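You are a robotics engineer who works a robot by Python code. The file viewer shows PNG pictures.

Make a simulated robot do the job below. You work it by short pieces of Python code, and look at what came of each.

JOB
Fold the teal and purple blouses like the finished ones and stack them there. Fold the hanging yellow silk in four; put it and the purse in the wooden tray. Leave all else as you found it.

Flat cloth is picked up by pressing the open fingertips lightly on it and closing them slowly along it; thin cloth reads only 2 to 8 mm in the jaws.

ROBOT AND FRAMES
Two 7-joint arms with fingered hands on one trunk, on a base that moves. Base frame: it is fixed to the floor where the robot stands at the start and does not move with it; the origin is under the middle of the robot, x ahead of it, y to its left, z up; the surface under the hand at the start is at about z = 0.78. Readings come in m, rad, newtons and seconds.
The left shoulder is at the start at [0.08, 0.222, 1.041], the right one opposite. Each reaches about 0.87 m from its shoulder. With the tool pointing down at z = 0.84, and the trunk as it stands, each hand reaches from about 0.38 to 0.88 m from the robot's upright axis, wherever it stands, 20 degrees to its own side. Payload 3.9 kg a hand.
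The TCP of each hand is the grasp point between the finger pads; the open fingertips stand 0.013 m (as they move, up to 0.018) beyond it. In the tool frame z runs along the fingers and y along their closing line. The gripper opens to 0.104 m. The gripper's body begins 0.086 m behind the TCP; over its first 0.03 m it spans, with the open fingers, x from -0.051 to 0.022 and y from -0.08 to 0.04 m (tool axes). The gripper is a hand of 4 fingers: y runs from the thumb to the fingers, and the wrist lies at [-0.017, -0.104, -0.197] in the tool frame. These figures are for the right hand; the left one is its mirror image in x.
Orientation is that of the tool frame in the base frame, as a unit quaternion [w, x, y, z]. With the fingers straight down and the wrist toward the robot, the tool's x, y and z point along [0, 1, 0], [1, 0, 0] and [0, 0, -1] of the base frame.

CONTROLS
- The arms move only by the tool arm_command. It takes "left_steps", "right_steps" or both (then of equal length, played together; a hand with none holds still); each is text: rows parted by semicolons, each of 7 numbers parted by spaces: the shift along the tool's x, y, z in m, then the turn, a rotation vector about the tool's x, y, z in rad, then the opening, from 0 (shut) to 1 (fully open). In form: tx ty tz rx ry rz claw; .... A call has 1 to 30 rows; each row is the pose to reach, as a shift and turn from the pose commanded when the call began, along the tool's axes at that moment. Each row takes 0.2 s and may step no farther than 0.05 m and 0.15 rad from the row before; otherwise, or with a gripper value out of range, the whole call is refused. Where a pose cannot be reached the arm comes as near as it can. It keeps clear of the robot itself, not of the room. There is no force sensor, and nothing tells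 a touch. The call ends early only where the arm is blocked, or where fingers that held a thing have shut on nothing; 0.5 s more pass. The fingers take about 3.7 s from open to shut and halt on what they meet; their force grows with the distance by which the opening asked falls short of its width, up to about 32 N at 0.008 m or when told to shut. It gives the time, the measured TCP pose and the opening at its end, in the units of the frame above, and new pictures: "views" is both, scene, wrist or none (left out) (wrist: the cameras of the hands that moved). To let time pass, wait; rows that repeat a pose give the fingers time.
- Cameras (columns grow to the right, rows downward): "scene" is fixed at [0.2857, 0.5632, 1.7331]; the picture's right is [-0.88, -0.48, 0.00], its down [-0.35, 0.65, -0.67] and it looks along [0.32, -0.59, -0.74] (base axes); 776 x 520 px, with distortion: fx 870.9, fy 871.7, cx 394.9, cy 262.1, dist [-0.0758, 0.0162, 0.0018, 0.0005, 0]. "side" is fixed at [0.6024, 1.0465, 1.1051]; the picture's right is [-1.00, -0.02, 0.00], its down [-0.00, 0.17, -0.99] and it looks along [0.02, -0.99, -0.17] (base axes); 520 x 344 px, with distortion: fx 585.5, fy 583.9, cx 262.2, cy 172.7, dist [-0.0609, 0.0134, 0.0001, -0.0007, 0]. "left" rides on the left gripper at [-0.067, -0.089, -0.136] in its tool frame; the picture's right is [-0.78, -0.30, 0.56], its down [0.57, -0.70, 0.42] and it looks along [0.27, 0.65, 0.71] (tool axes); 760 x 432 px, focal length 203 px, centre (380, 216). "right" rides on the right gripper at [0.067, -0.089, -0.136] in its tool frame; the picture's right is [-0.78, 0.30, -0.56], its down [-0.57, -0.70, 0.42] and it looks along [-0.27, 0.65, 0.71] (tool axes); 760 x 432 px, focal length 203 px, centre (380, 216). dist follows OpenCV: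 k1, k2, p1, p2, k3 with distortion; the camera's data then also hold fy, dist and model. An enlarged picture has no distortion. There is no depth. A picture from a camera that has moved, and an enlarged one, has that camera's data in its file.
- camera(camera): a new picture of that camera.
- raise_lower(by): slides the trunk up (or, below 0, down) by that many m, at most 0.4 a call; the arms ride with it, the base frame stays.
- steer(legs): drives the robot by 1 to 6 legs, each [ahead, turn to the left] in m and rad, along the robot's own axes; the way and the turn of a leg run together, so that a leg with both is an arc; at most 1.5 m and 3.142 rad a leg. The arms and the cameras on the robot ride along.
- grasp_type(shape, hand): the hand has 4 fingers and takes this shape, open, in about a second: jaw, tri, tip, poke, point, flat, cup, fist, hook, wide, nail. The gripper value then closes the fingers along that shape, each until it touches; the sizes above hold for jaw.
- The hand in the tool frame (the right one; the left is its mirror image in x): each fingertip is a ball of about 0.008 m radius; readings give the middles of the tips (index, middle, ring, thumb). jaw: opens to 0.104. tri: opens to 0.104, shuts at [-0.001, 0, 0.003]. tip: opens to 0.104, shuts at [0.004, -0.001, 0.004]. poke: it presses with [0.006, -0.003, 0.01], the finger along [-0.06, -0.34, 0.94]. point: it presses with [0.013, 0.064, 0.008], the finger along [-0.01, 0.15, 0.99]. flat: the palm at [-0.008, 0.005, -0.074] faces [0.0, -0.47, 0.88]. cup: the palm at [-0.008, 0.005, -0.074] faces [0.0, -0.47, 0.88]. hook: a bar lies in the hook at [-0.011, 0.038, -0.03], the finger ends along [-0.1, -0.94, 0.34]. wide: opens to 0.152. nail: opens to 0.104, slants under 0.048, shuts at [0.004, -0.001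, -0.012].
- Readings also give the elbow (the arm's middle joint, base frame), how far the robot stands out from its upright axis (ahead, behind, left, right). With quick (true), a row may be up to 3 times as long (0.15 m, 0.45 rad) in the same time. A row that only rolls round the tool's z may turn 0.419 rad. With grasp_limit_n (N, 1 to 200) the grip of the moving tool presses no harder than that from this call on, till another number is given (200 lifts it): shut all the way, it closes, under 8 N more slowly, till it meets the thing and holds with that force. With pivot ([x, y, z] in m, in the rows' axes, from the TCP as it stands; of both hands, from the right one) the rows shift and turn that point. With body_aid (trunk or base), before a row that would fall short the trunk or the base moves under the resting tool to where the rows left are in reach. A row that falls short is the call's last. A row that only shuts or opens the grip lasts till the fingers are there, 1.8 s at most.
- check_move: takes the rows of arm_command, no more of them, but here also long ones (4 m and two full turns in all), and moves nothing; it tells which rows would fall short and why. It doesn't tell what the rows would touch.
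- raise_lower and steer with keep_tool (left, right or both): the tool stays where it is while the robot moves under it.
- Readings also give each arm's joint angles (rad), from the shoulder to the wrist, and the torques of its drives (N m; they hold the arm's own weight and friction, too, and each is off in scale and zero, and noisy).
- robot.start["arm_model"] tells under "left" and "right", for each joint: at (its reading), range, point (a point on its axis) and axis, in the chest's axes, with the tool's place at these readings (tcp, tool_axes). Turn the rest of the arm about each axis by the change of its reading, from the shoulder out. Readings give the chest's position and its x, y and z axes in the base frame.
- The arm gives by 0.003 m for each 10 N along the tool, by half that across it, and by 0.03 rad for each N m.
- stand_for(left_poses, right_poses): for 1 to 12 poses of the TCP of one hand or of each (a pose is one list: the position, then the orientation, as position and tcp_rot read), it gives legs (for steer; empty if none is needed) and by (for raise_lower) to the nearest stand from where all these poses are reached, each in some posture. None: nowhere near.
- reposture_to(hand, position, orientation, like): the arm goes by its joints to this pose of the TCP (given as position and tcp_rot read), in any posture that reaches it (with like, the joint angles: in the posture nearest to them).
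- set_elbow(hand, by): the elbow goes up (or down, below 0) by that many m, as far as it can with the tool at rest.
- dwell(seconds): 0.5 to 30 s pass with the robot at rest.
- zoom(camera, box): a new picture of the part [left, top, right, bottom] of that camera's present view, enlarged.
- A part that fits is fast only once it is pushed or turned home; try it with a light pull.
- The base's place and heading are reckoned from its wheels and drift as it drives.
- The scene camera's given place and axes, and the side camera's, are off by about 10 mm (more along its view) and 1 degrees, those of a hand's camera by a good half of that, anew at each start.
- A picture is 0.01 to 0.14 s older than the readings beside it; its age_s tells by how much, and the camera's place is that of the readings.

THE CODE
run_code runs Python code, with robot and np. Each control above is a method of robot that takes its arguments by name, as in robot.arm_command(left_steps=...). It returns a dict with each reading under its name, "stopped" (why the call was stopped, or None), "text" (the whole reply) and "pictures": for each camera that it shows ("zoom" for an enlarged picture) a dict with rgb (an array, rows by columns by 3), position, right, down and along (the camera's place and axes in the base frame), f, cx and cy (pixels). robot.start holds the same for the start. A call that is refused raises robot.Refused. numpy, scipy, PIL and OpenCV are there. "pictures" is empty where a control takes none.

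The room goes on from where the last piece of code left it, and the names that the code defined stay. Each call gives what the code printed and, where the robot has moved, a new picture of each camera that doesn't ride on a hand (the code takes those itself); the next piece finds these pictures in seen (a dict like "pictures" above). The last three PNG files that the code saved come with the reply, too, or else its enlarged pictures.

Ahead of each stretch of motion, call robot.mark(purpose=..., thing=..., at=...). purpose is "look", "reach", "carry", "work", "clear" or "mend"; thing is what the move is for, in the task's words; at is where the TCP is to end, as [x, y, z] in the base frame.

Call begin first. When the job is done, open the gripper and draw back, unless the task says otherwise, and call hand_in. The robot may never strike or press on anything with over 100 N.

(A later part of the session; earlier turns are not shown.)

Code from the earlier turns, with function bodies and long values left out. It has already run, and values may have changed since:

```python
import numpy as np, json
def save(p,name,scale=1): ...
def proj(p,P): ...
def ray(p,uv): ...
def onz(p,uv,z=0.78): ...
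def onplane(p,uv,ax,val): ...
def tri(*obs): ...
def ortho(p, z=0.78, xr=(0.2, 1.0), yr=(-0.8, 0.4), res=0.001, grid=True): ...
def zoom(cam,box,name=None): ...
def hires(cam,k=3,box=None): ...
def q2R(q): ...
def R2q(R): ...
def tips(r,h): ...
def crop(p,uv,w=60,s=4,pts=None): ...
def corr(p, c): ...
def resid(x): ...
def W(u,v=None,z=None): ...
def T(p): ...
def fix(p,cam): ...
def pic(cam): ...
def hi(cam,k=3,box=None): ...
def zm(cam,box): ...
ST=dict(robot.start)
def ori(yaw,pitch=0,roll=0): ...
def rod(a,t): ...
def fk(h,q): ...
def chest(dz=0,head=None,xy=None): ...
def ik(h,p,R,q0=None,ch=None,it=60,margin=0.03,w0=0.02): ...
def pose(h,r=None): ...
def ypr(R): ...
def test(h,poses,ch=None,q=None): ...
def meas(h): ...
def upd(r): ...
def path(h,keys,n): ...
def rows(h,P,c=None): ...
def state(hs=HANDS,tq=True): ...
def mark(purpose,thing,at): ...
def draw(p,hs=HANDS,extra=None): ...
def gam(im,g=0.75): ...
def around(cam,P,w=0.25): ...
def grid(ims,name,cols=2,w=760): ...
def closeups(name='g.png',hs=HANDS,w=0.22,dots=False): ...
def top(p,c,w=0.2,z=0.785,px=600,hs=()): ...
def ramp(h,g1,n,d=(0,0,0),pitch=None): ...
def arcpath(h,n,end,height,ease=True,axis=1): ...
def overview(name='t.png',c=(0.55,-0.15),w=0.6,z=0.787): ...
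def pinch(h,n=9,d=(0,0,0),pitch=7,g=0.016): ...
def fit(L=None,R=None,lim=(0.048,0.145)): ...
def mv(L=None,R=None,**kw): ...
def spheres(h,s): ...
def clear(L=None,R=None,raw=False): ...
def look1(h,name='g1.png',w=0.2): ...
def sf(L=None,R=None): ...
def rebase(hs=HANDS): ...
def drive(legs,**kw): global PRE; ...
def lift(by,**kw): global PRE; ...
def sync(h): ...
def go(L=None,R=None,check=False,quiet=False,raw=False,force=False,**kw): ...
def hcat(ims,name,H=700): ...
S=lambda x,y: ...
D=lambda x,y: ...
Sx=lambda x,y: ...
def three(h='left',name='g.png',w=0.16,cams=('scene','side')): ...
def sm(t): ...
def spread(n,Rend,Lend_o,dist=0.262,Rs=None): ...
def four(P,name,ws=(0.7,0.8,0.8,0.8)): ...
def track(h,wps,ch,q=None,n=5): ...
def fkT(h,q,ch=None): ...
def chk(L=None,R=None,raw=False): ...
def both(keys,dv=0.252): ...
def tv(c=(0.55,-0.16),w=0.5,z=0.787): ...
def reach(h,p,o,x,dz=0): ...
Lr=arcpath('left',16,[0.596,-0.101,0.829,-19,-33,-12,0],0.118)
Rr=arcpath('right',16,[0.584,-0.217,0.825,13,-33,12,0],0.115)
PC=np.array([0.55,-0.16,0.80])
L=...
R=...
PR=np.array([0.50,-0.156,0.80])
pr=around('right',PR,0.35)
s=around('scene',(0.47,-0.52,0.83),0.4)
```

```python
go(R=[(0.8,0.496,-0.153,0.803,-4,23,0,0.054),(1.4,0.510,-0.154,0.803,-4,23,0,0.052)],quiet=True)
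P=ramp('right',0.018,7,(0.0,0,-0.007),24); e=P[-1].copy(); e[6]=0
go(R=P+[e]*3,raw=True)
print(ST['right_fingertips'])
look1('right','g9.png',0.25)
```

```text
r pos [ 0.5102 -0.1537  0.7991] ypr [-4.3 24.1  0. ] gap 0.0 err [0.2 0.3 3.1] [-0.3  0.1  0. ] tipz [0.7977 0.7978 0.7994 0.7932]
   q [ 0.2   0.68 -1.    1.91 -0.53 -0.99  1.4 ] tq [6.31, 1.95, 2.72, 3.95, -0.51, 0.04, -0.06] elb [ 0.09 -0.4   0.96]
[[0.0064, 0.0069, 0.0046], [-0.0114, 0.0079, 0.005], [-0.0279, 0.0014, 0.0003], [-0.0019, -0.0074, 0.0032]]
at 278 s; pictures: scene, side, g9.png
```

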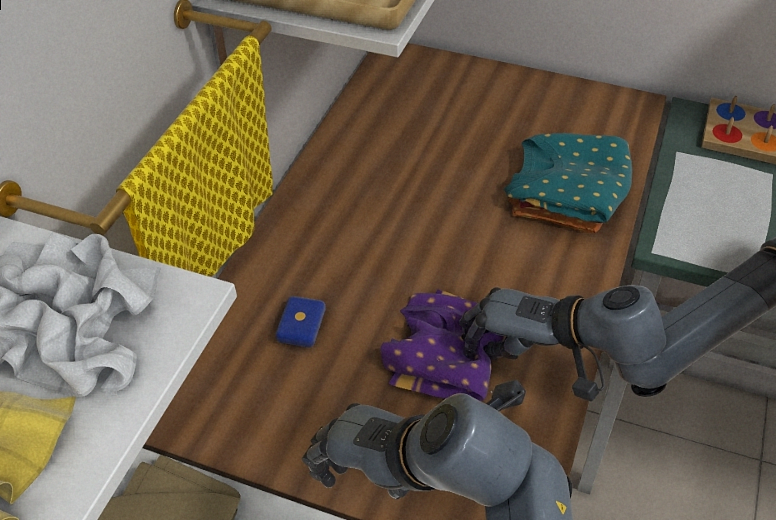

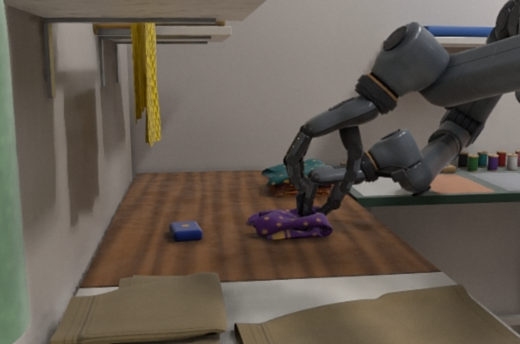

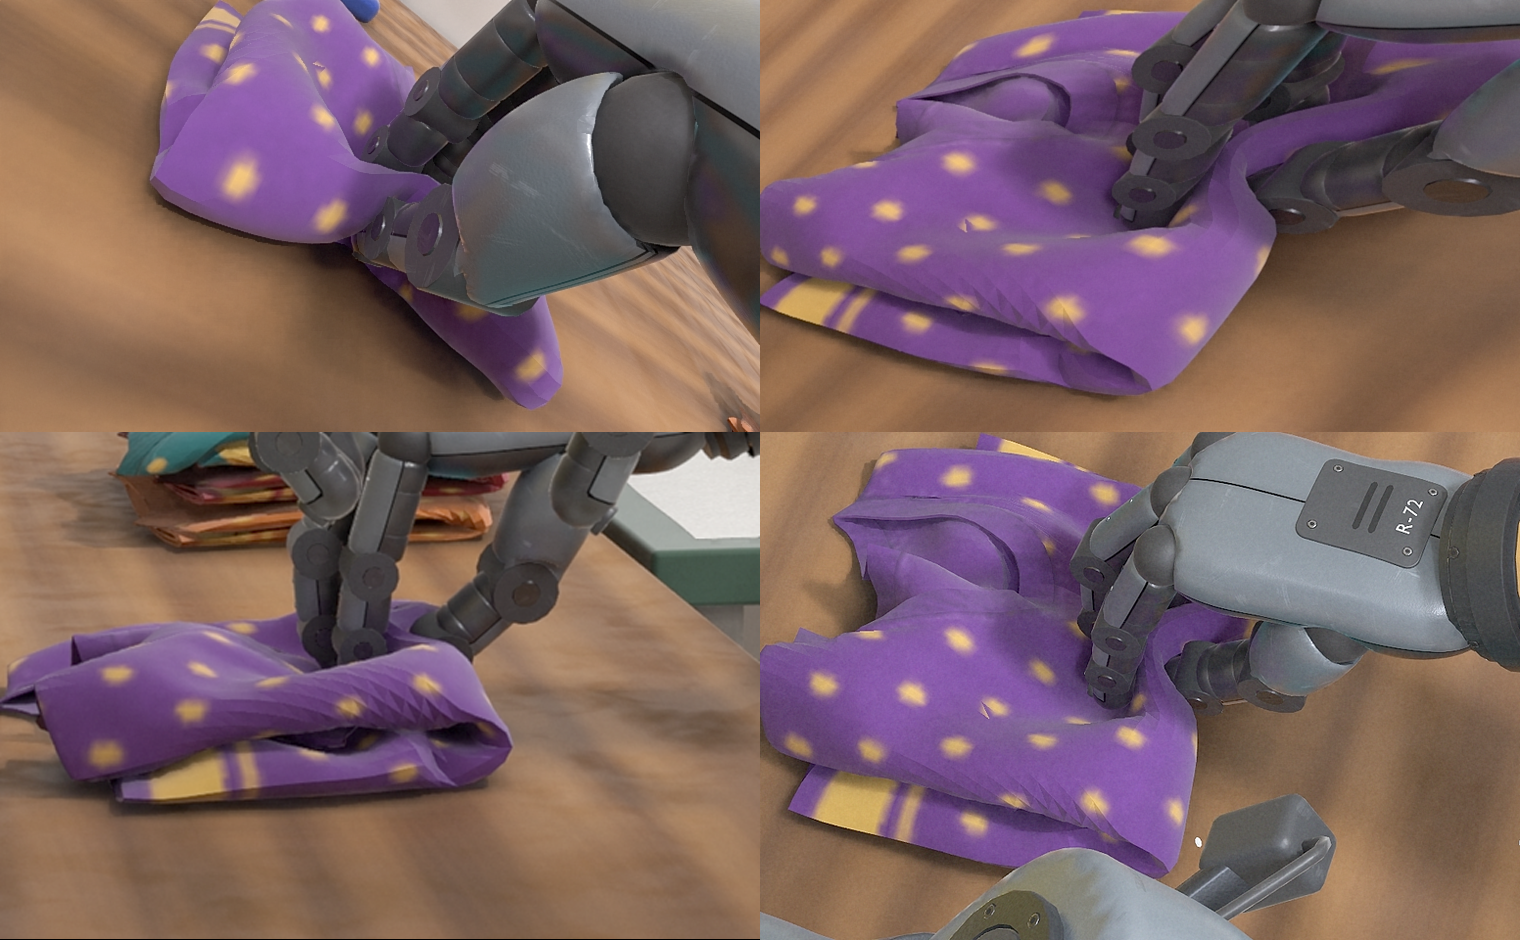

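```python
mark('carry','purple blouse',(0.415,-0.515,0.875))
mv(R=[(0.8,0.53,-0.156,0.865,-4,22),(1.6,0.56,-0.185,0.95,-2,14),(2.4,0.56,-0.30,1.0,0,12),(3.4,0.55,-0.46,1.003,0,12),(4.0,0.545,-0.513,1.0,0,12)])
print(ST['right_fingertips'])
PS=np.array([0.52,-0.515,0.91])
grid([gam(around(c,PS,w)['rgb']) for c,w in (('scene',0.4),('side',0.4),('right',0.4),('left',0.5))],'g1.png')
```

```text
r pos [ 0.5424 -0.5141  0.9998] ypr [-0.7 11.9 -0.1] gap 0.0 err [-2.6 -1.1 -0.2] [-0.7 -0.1 -0.1] tipz [0.9965 0.9965 0.9998 0.9951]
   q [ 0.13  1.28 -0.04  1.86  1.11 -0.91  0.27] tq [10.51, 15.46, 7.32, 2.17, -1.4, 1.03, 0.12] elb [ 0.05 -0.51  1.11]
[[0.0069, 0.0058, 0.0046], [-0.0114, 0.0079, 0.005], [-0.0287, 0.0012, 0.0003], [-0.0026, -0.0072, 0.0033]]
at 283 s; pictures: scene, side, g1.png
```

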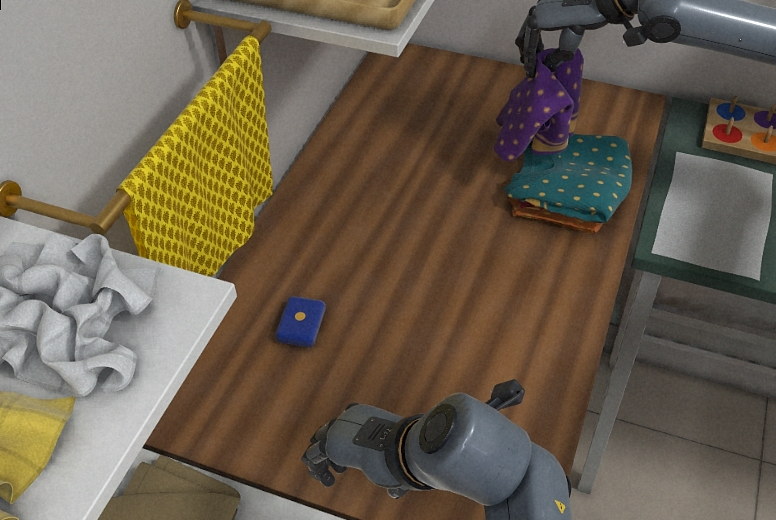

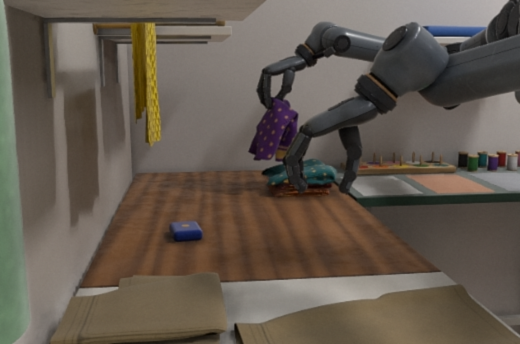

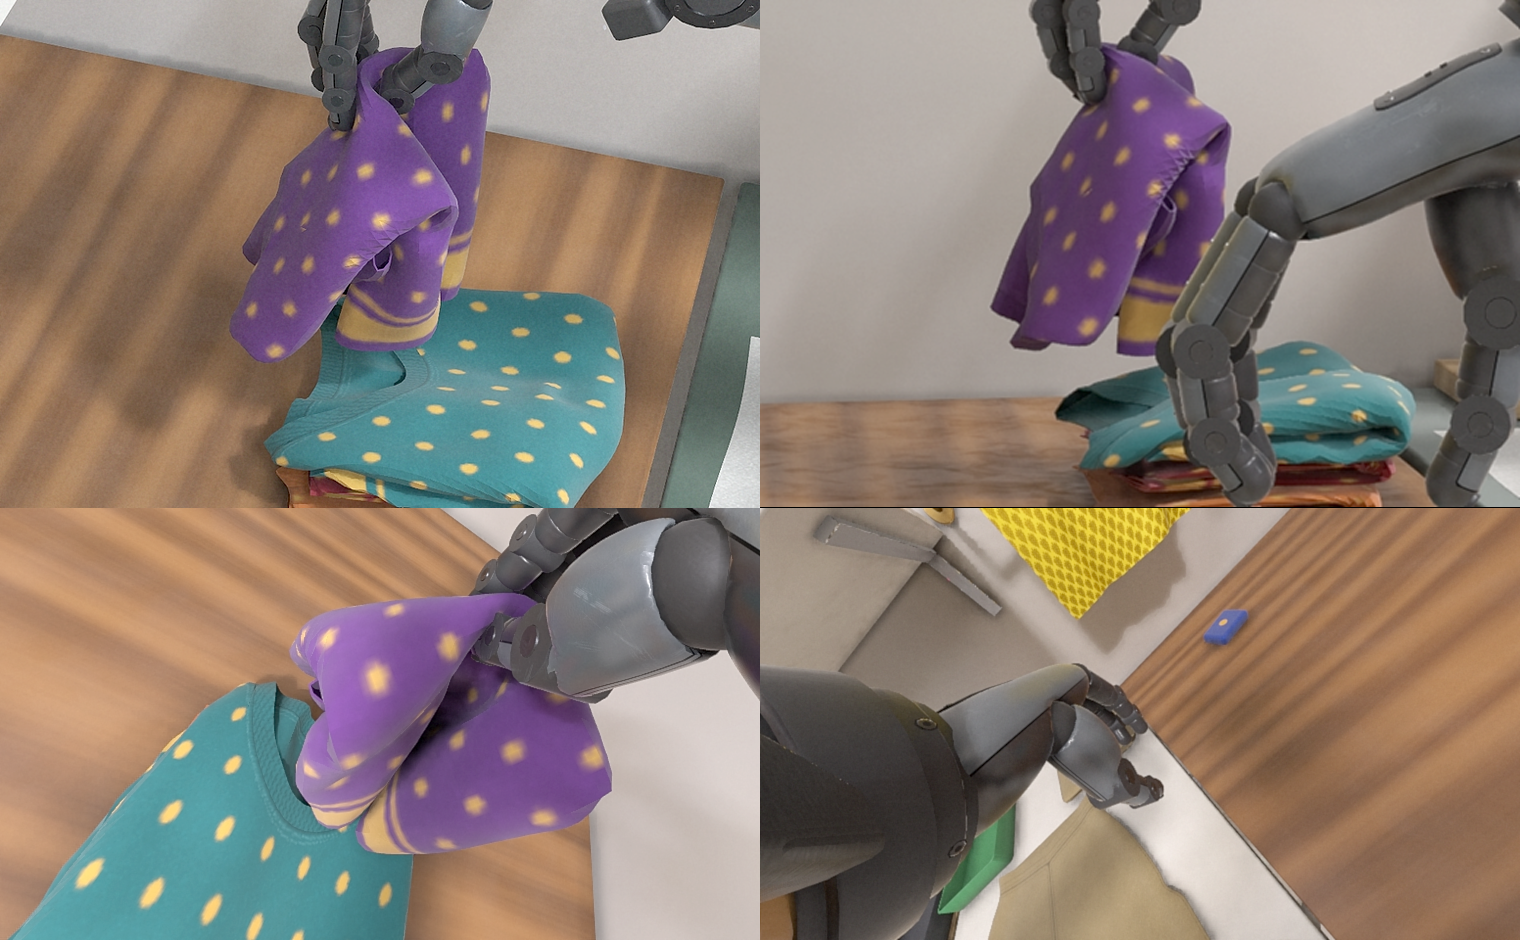

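```python
mv(R=[(0.6,0.527,-0.515,0.982,0,16),(1.4,0.483,-0.516,0.95,0,25),(2.2,0.442,-0.516,0.91,0,34),(3.0,0.418,-0.516,0.88,0,40)])
PS=np.array([0.47,-0.515,0.87])
s=around('scene',PS,0.35)
grid([gam(s['rgb'])]+[gam(around(c,PS,w)['rgb']) for c,w in (('side',0.35),('right',0.4),('left',0.35))],'g2.png')
```

```text
r pos [ 0.4148 -0.5161  0.8804] ypr [-0.6 39.6  0. ] gap 0.0 err [-3.2 -0.1  0.4] [-0.6 -0.4  0. ] tipz [0.8806 0.8822 0.8803 0.8749]
   q [-0.65  0.97  0.16  2.05  0.96 -0.01 -0.03] tq [1.84, 10.33, 5.53, 3.64, -0.87, 1.24, 0.13] elb [-0.12 -0.44  1.06]
at 287 s; pictures: scene, side, g2.png
```

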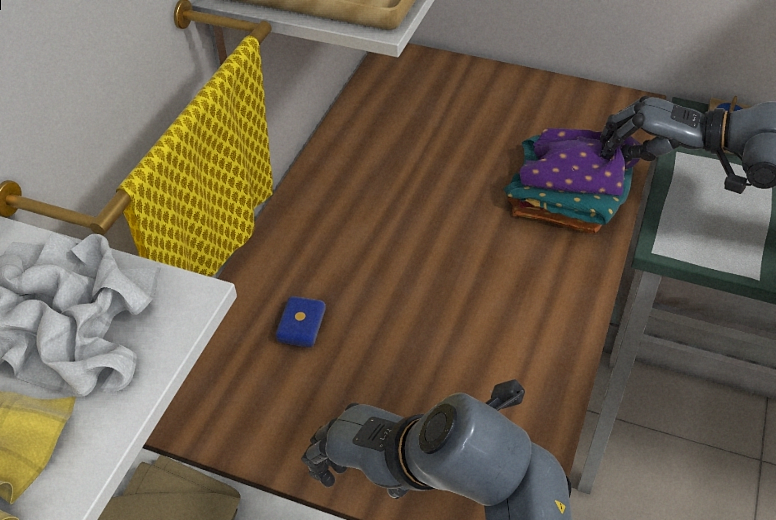

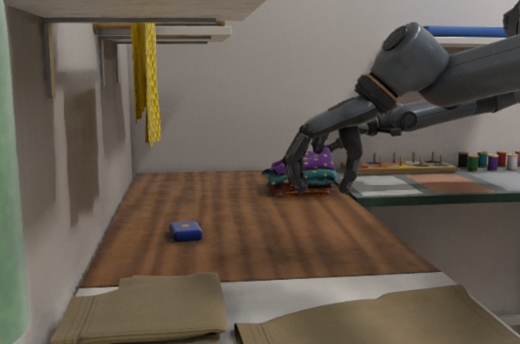

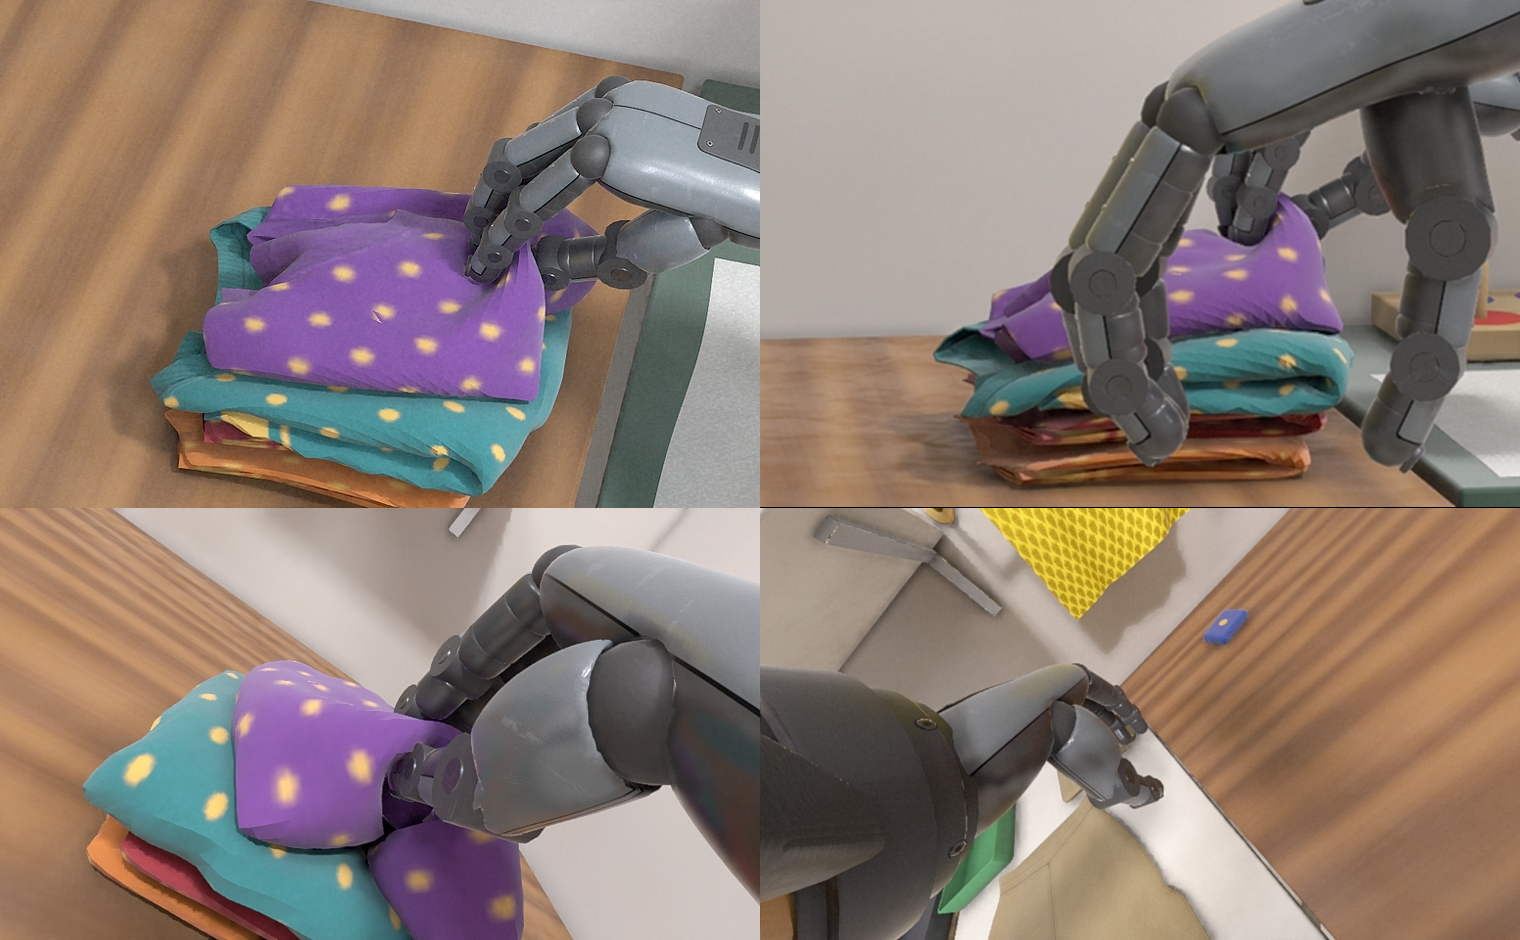

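```python
mark('clear','purple blouse',(0.40,-0.5,0.95))
mv([(2.6,0.56,0.05,1.06,-8,10,0,0.046)],[(0.6,0.418,-0.516,0.879,0,40,0,0.014),(1.2,0.412,-0.516,0.884,0,40,0,0.036),(1.8,0.385,-0.516,0.895,0,38,0,0.05),(2.6,0.39,-0.51,0.955,10,20,0,0.05)])
s=around('scene',PS,0.35); pr=around('right',PS,0.35)
grid([top(s,(0.47,-0.52),0.3,0.875,760),top(pr,(0.47,-0.52),0.3,0.875,760),gam(around('side',PS,0.3)['rgb']),gam(pr['rgb'])],'g3.png')
```

```text
l pos [0.5595 0.05   1.0626] ypr [-8.9 10.4 -0.5] gap 0.0448 err [-0.5 -0.   2.6] [-0.9  0.4 -0.5] tipz [1.0644 1.0639 1.0673 1.0544]
   q [ 0.98  1.22 -0.92  2.36  0.71 -1.41  1.34] tq [14.33, 5.52, 4.89, 0.24, -1.8, 0.47, -0.09] elb [0.31 0.42 1.17]
r pos [ 0.3877 -0.5097  0.9558] ypr [ 9.6 19.8  0.1] gap 0.0492 err [-2.3  0.3  0.8] [-0.4 -0.2  0.1] tipz [0.963  0.9636 0.967  0.9417]
   q [-0.7   1.09  0.57  2.19  1.47 -0.68 -0.26] tq [3.3, 9.61, 6.12, 2.23, -0.88, 1.12, 0.14] elb [-0.11 -0.46  1.1 ]
at 291 s; pictures: scene, side, g3.png
```

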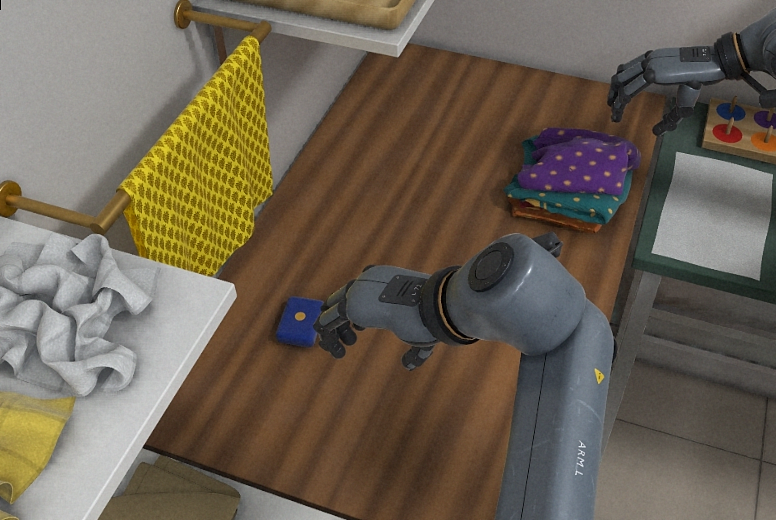

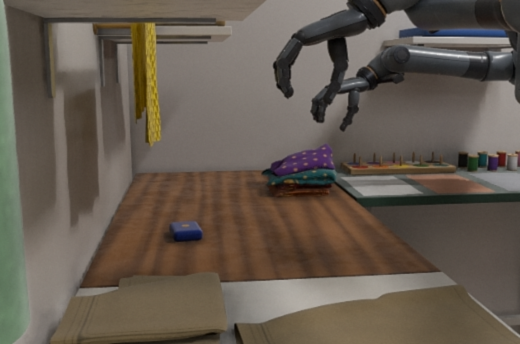

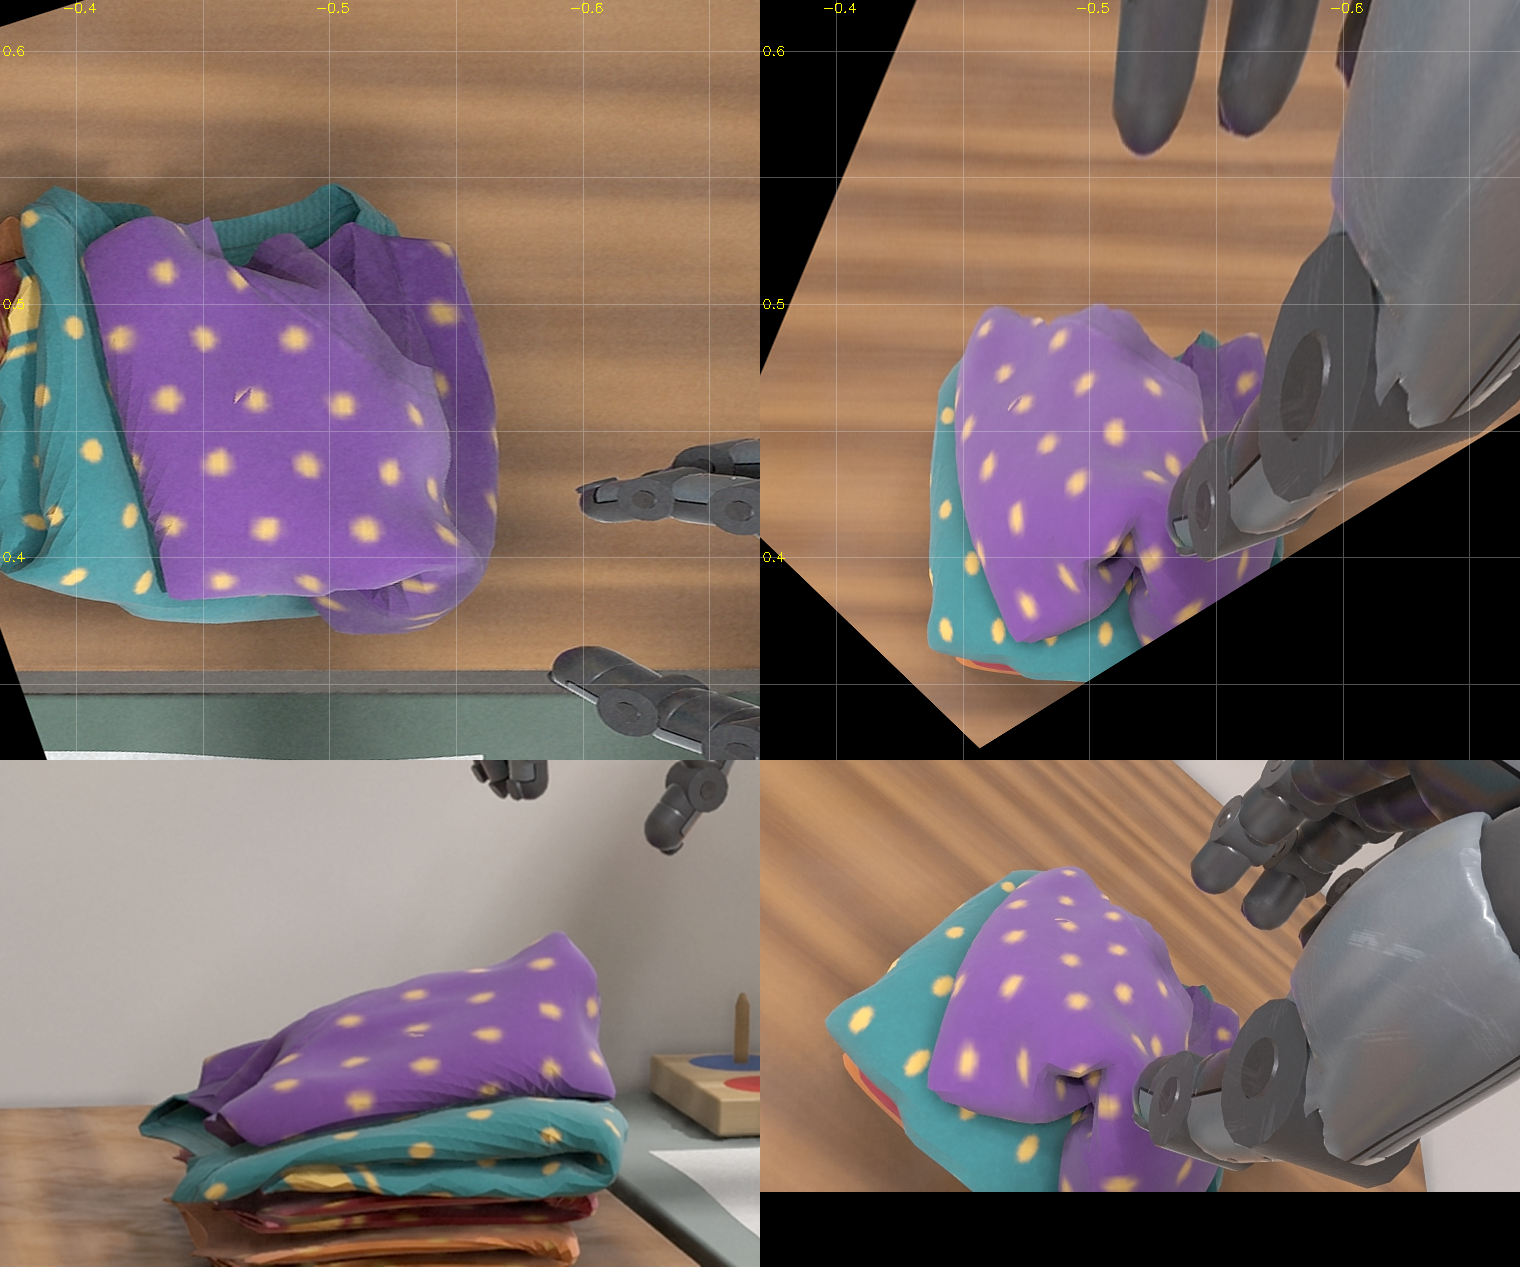

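```python
pr=around('right',(0.41,-0.53,0.86),0.3); s=around('scene',(0.43,-0.53,0.86),0.25); sd=around('side',(0.45,-0.52,0.86),0.25)
grid([gam(pr['rgb']),gam(s['rgb']),gam(sd['rgb']),gam(pic('right')['rgb'])],'g4.png')
for head in (-25,-35,-45):
    hd=head-7.7; ch=chest(0,head=hd,xy=T([-0.004,0,0])[:2]); print('heading',head)
    for h,P_ in (('left',[((0.40,-0.475,0.87),(-20,25,-5)),((0.53,-0.45,1.0),(-15,12,-5)),((0.41,-0.45,0.87),(-15,40,-5))]),('right',[((0.39,-0.56,0.87),(20,25,5)),((0.53,-0.58,1.0),(15,12,5)),((0.41,-0.58,0.87),(15,40,5))])):
        test(h,P_,ch,[0.5,0.8,-0.7,2.0,0.5,-1.2,0.8])
```

```text
heading -25
l (0.4, -0.475, 0.87) (-20, 25, -5) e 0.000 [ 0.83 -0.16 -1.17  1.07 -0.4  -1.43  1.69] elb [ 0.29 -0.05  1.  ] wr [ 0.24 -0.39  1.  ]
l (0.53, -0.45, 1.0) (-15, 12, -5) e 0.000 [ 1.06 -0.03 -0.75  1.15 -0.06 -1.53  1.3 ] elb [ 0.35 -0.06  1.06] wr [ 0.4  -0.38  1.17]
l (0.41, -0.45, 0.87) (-15, 40, -5) e 0.000 [ 0.77 -0.16 -1.27  0.99 -0.65 -1.53  1.87] elb [ 0.28 -0.04  0.99] wr [ 0.22 -0.37  0.95]
r (0.39, -0.56, 0.87) (20, 25, 5) e 0.000 [ 0.47  1.03 -0.48  1.49  2.   -0.8  -0.95] elb [-0.08 -0.49  1.07] wr [ 0.23 -0.65  1.  ]
r (0.53, -0.58, 1.0) (15, 12, 5) e 0.000 [ 1.16  0.8  -0.77  0.99  1.73 -1.03 -0.57] elb [ 0.09 -0.48  1.15] wr [ 0.4  -0.65  1.17]
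r (0.41, -0.58, 0.87) (15, 40, 5) e 0.000 [ 0.39  0.88 -0.3   1.35  2.18 -0.76 -1.23] elb [-0.07 -0.47  1.03] wr [ 0.22 -0.66  0.95]
heading -35
l (0.4, -0.475, 0.87) (-20, 25, -5) e 0.000 [ 0.72  0.03 -1.08  1.28 -0.44 -1.53  1.67] elb [ 0.32 -0.05  0.98] wr [ 0.24 -0.39  1.  ]
l (0.53, -0.45, 1.0) (-15, 12, -5) e 0.000 [ 0.91  0.16 -0.67  1.39 -0.09 -1.64  1.29] elb [ 0.38 -0.06  1.03] wr [ 0.4  -0.38  1.17]
l (0.41, -0.45, 0.87) (-15, 40, -5) e 0.000 [ 0.68  0.03 -1.18  1.19 -0.7  -1.63  1.83] elb [ 0.31 -0.04  0.97] wr [ 0.22 -0.37  0.95]
r (0.39, -0.56, 0.87) (20, 25, 5) e 0.000 [ 0.72  0.8  -0.63  1.31  1.92 -0.87 -0.97] elb [-0.07 -0.47  1.06] wr [ 0.23 -0.65  1.  ]
r (0.53, -0.58, 1.0) (15, 12, 5) e 0.004 [ 1.41  0.34 -0.61  0.42  1.58 -1.12 -0.83] elb [ 0.14 -0.41  1.2 ] wr [ 0.4  -0.64  1.17]
r (0.41, -0.58, 0.87) (15, 40, 5) e 0.000 [ 0.59  0.58 -0.29  1.18  1.9  -0.9  -1.19] elb [-0.05 -0.44  1.01] wr [ 0.22 -0.66  0.95]
heading -45
l (0.4, -0.475, 0.87) (-20, 25, -5) e 0.000 [ 0.61  0.21 -0.99  1.46 -0.47 -1.62  1.66] elb [ 0.34 -0.06  0.96] wr [ 0.24 -0.39  1.  ]
l (0.53, -0.45, 1.0) (-15, 12, -5) e 0.000 [ 0.77  0.35 -0.57  1.59 -0.1  -1.73  1.29] elb [ 0.4  -0.07  1.01] wr [ 0.4  -0.38  1.17]
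l (0.41, -0.45, 0.87) (-15, 40, -5) e 0.000 [ 0.57  0.21 -1.08  1.38 -0.72 -1.71  1.81] elb [ 0.34 -0.05  0.95] wr [ 0.22 -0.37  0.95]
r (0.39, -0.56, 0.87) (20, 25, 5) e 0.000 [ 0.92  0.53 -0.71  1.05  1.89 -0.94 -1.05] elb [-0.05 -0.45  1.06] wr [ 0.23 -0.65  1.  ]
r (0.53, -0.58, 1.0) (15, 12, 5) e 0.049 [ 1.4   0.19 -0.7   0.56  1.57 -1.08 -0.75] elb [ 0.11 -0.38  1.19] wr [ 0.37 -0.61  1.16]
r (0.41, -0.58, 0.87) (15, 40, 5) e 0.000 [ 0.83  0.36 -0.38  0.88  1.89 -0.96 -1.3 ] elb [-0.03 -0.42  1.03] wr [ 0.22 -0.66  0.95]
at 291 s; pictures: g4.png
```

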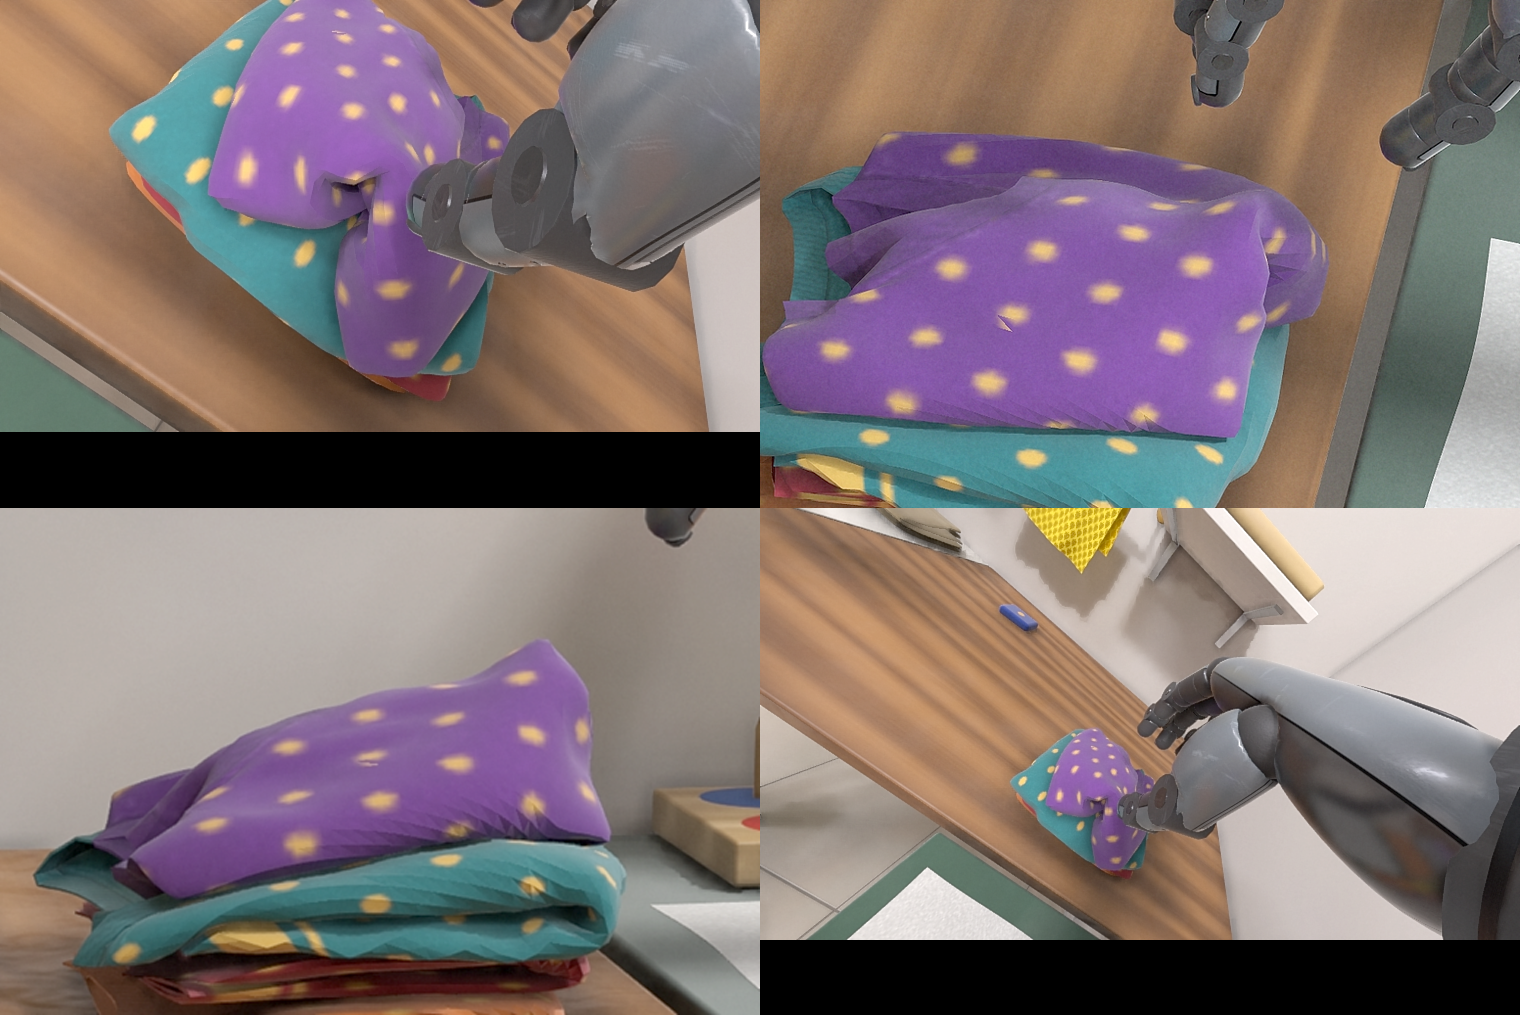

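```python
kS=776/760; kD=520/760
Sx=lambda x,y:((x-760)*kS,y*kS); Dx=lambda x,y,y0=508:(x*kD,(y-y0)*kD)
print('L corner',tri((pr,(210,194)),(s,Sx(1233,435)),(sd,Dx(607,840))))
print('dot',tri((pr,(246,169)),(s,Sx(1226,390)),(sd,Dx(588,793))))
print('peak',tri((pr,(425,160)),(s,Sx(1245,190)),(sd,Dx(543,641))))
print('teal corner',tri((pr,(110,128)),(sd,Dx(610,940))))
print('R lobe front',tri((pr,(340,292)),(s,Sx(1322,290))))
for uv in [(362,374),(410,378),(485,275),(340,260),(305,228)]:
    print(uv,[onz(pr,uv,z).round(3).tolist() for z in (0.845,0.855,0.865)])
print('teal R corner',[onz(pr,(470,374),z).round(3).tolist() for z in (0.825,0.835)])
```

```text
L corner (array([ 0.3863, -0.4726,  0.8428]), array([0.0007, 0.001 , 0.0008]))
dot (array([ 0.3919, -0.4765,  0.8577]), array([0.0008, 0.001 , 0.0008]))
peak (array([ 0.4005, -0.5203,  0.9033]), array([0.0027, 0.0015, 0.0042]))
teal corner (array([ 0.3975, -0.4265,  0.8196]), array([0.0013, 0.0013]))
R lobe front (array([ 0.3703, -0.5242,  0.8683]), array([0.0003, 0.0003]))
(362, 374) [[0.367, -0.551, 0.845], [0.361, -0.547, 0.855], [0.356, -0.543, 0.865]]
(410, 378) [[0.375, -0.57, 0.845], [0.369, -0.564, 0.855], [0.364, -0.559, 0.865]]
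(485, 275) [[0.43, -0.591, 0.845], [0.422, -0.585, 0.855], [0.413, -0.579, 0.865]]
(340, 260) [[0.395, -0.527, 0.845], [0.388, -0.524, 0.855], [0.382, -0.521, 0.865]]
(305, 228) [[0.397, -0.508, 0.845], [0.39, -0.506, 0.855], [0.383, -0.504, 0.865]]
teal R corner [[0.402, -0.607, 0.825], [0.395, -0.6, 0.835]]
at 291 s; pictures: none, as the robot has not moved
```

```python
mark('mend','purple blouse',(0.385,-0.555,0.86))
drive([[0,np.radians(-22)]],keep_tool='right')
L=[(2.0,0.40,-0.41,0.93,-45,30,0,0.05)]; R=[(2.0,0.365,-0.565,0.905,38,33,0,0.05)]
clear(L,R); print(chk(L,R))
```

```text
None [-0.0041, 0.0001, -0.374] [-0.0034, 0.0004, 1.1901]
l pos [ 0.5383 -0.1604  1.0622] ypr [-30.2  10.7  -0.3] gap 0.0448 err [-0.5 -0.   2.6] [-0.9  0.7 -0.3] tipz [1.0641 1.0638 1.0672 1.0538]
   q [ 1.    1.22 -0.94  2.36  0.7  -1.41  1.36] tq [15.39, 4.81, 4.88, -0.35, -1.67, 0.35, -0.12] elb [0.44 0.27 1.18]
r pos [ 0.3916 -0.506   0.9552] ypr [10.1 19.7  0.3] gap 0.0492 err [1.6 4.  0.2] [ 0.1 -0.3  0.3] tipz [0.9624 0.9629 0.9663 0.9411]
   q [ 0.22  1.18 -0.28  2.03  1.33 -0.7  -0.14] tq [11.58, 11.13, 6.81, 2.49, -0.79, 0.96, 0.07] elb [-0.11 -0.49  1.08]
hand-hand clearance mm [316, 299, 273, 240, 206, 172, 142, 115, 96, 90]
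every row is in reach
at 295 s; pictures: scene, side
```

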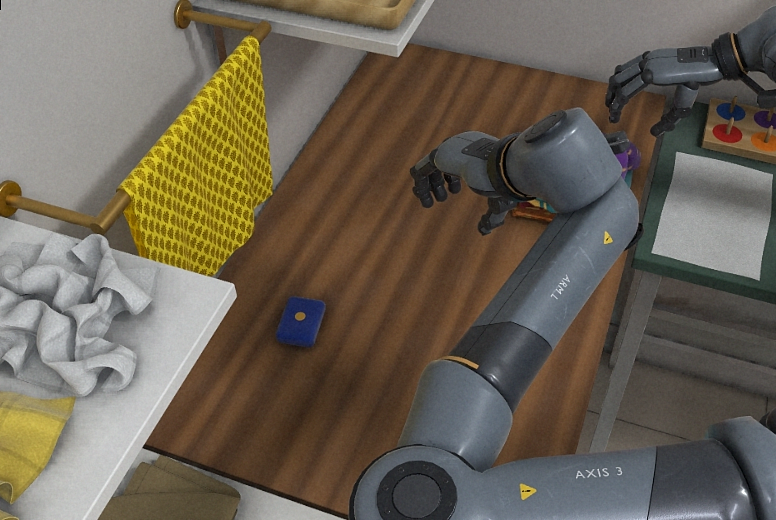

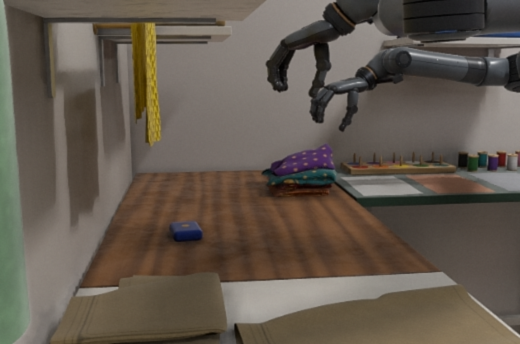

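```python
mv([(2.0,0.375,-0.43,0.91,-45,30,0,0.05)],[(2.0,0.355,-0.578,0.895,38,33,0,0.05)])
PP=np.array([0.385,-0.52,0.86]); pr=around('right',PP,0.3); pl=around('left',PP,0.3)
E=np.array([[0.386,-0.473,0.843],[0.365,-0.555,0.85],[0.4005,-0.52,0.903]])
grid([gam(draw(pl,extra=E)),gam(draw(pr,extra=E)),gam(draw(around('side',PP,0.25),extra=E)),gam(draw(around('scene',PP,0.25),extra=E))],'g5.png')
```

```text
l pos [ 0.3717 -0.4292  0.9138] ypr [-45.7  30.8  -0.1] gap 0.0488 err [-3.3  0.8  3.8] [-0.7  0.8 -0.1] tipz [0.928  0.927  0.9299 0.8946]
   q [ 1.09  0.27 -1.54  1.66 -0.16 -1.31  1.71] tq [16.75, -0.15, 4.82, 2.34, -1.49, -0.14, -0.13] elb [0.41 0.03 1.06]
r pos [ 0.3566 -0.5734  0.8949] ypr [38.  33.   0.3] gap 0.0492 err [ 1.6  4.6 -0.1] [0.  0.  0.3] tipz [0.9092 0.9098 0.9129 0.8741]
   q [ 0.37  0.91 -0.08  1.29  2.07 -1.3  -1.34] tq [13.03, 14.66, 5.2, 4.09, 0.94, 0.44, 0.14] elb [-0.05 -0.48  1.04]
at 298 s; pictures: scene, side, g5.png
```

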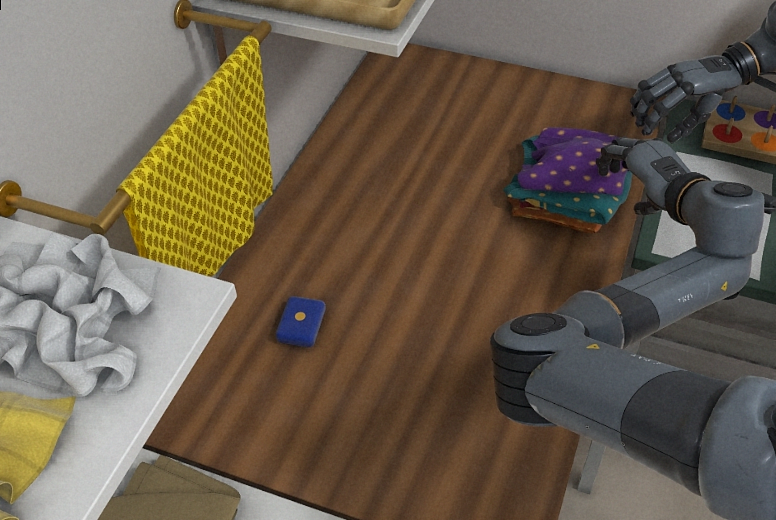

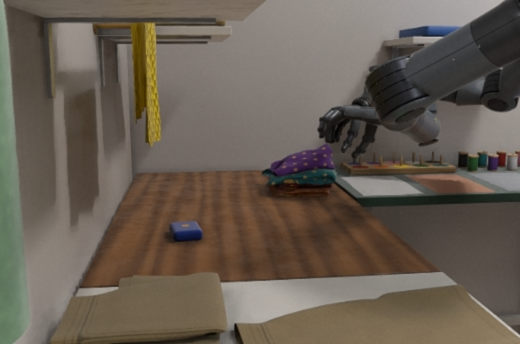

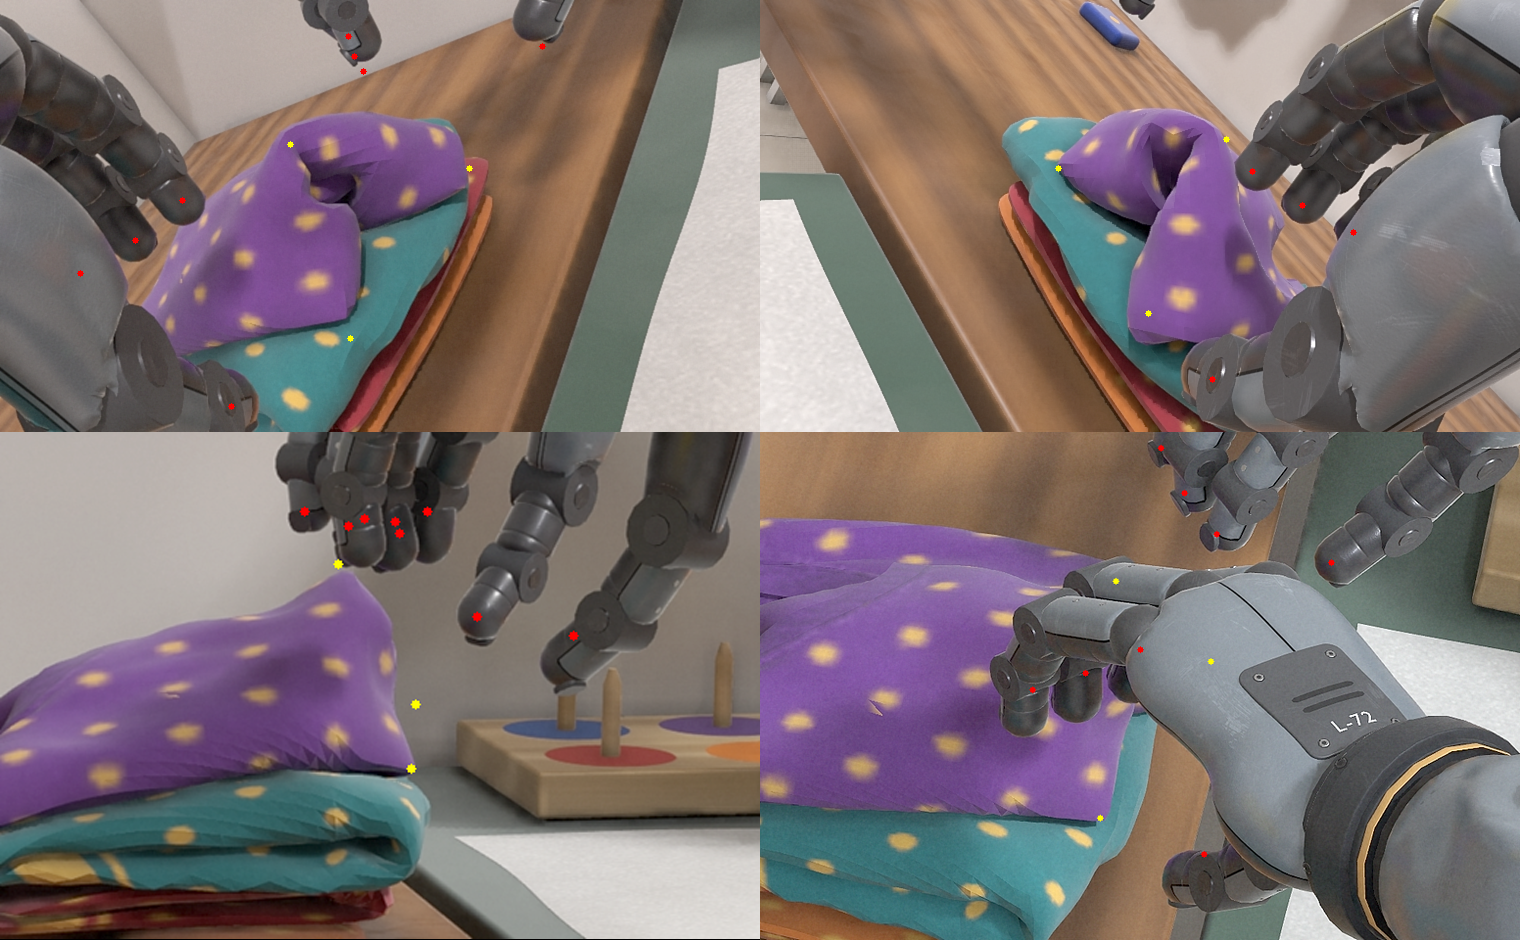

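```python
print('R corner',tri((pr,(1135-760,342)),(pl,(467,186))))
print('R dot',tri((pr,(1183-760,298)),(pl,(432,135))),tri((pr,(1183-760,224)),(pl,(390,135))))
print('L corner',tri((pr,(1061-760,167)),(pl,(348,320))))
for uv in [(375,342),(430,342),(470,338)]: print(uv,[onz(pr,uv,z).round(3).tolist() for z in (0.835,0.845,0.855)])
for uv in [(348,320),(280,333),(200,350)]: print(uv,[onz(pl,uv,z).round(3).tolist() for z in (0.845,0.852)])
```

```text
R corner (array([ 0.3708, -0.557 ,  0.8378]), array([0.0028, 0.0028]))
R dot (array([ 0.3723, -0.5593,  0.8638]), array([0.0036, 0.0036])) (array([ 0.3741, -0.5407,  0.8804]), array([0.0029, 0.0029]))
L corner (array([ 0.3837, -0.4763,  0.848 ]), array([0.0016, 0.0016]))
(375, 342) [[0.37, -0.556, 0.835], [0.357, -0.561, 0.845], [0.344, -0.565, 0.855]]
(430, 342) [[0.397, -0.565, 0.835], [0.382, -0.568, 0.845], [0.366, -0.572, 0.855]]
(470, 338) [[0.423, -0.571, 0.835], [0.406, -0.574, 0.845], [0.388, -0.577, 0.855]]
(348, 320) [[0.39, -0.48, 0.845], [0.381, -0.474, 0.852]]
(280, 333) [[0.423, -0.472, 0.845], [0.413, -0.467, 0.852]]
(200, 350) [[0.47, -0.459, 0.845], [0.458, -0.454, 0.852]]
at 298 s; pictures: none, as the robot has not moved
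```

```python
def ypr(z,y):
    z=np.array(z,float); z/=np.linalg.norm(z); y=np.array(y,float); y-=z*(y@z); y/=np.linalg.norm(y); Rm=np.c_[np.cross(y,z),y,z]
    from scipy.optimize import least_squares
    best=min((least_squares(lambda a:(ori(*a)-Rm).ravel(),[np.degrees(np.arctan2(y[1],y[0])),p0,r0]) for p0 in (0,30) for r0 in (-40,0,40)),key=lambda r:r.cost+1e-7*np.abs(r.x[1:]).sum())
    return tuple(best.x.round(1))
oR=ypr((0.814,0.296,-0.5),(0.1,-0.8,0.6)); print(oR)
R=[(2.0,0.352,-0.562,0.885,*oR,0.052)]
clear(None,R); print(chk(None,R))
mv(R=R)
pr=around('right',PP,0.25); pl=around('left',PP,0.25)
G=np.array([0.398,-0.553,0.860]); Rm=ori(*oR); E=np.array([G+Rm@[0,-0.034,0.003],G+Rm@[0.01,0.034,0.003],G+Rm@[-0.011,0.034,0.003],G+Rm@[-0.033,0.034,0],G])
grid([gam(draw(pl,extra=E)),gam(draw(pr,extra=E))],'g6.png')
```

```text
(np.float64(-22.4), np.float64(39.7), np.float64(49.4))
hand-hand clearance mm [78, 79, 81, 84, 88, 93, 98, 91, 82, 79]
every row is in reach
Traceback (most recent call last):
  File "code69", line 21, in go
    r=_go(L,R,quiet=quiet,raw=raw,**kw)
  File "code10", line 55, in go
    if not quiet: state(list(P))
                  ~~~~~^^^^^^^^^
  File "code10", line 28, in state
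    m=meas(h); e=m-CMD[h]; e[3]=(e[3]+180)%360-180
  File "code10", line 4, in meas
    p,R=pose(h); return np.r_[p,ypr(R),ST[h+'_finger_gap']]
                                ~~~^^^
TypeError: ypr() missing 1 required positional argument: 'y'
at 301 s; pictures: scene, side
```

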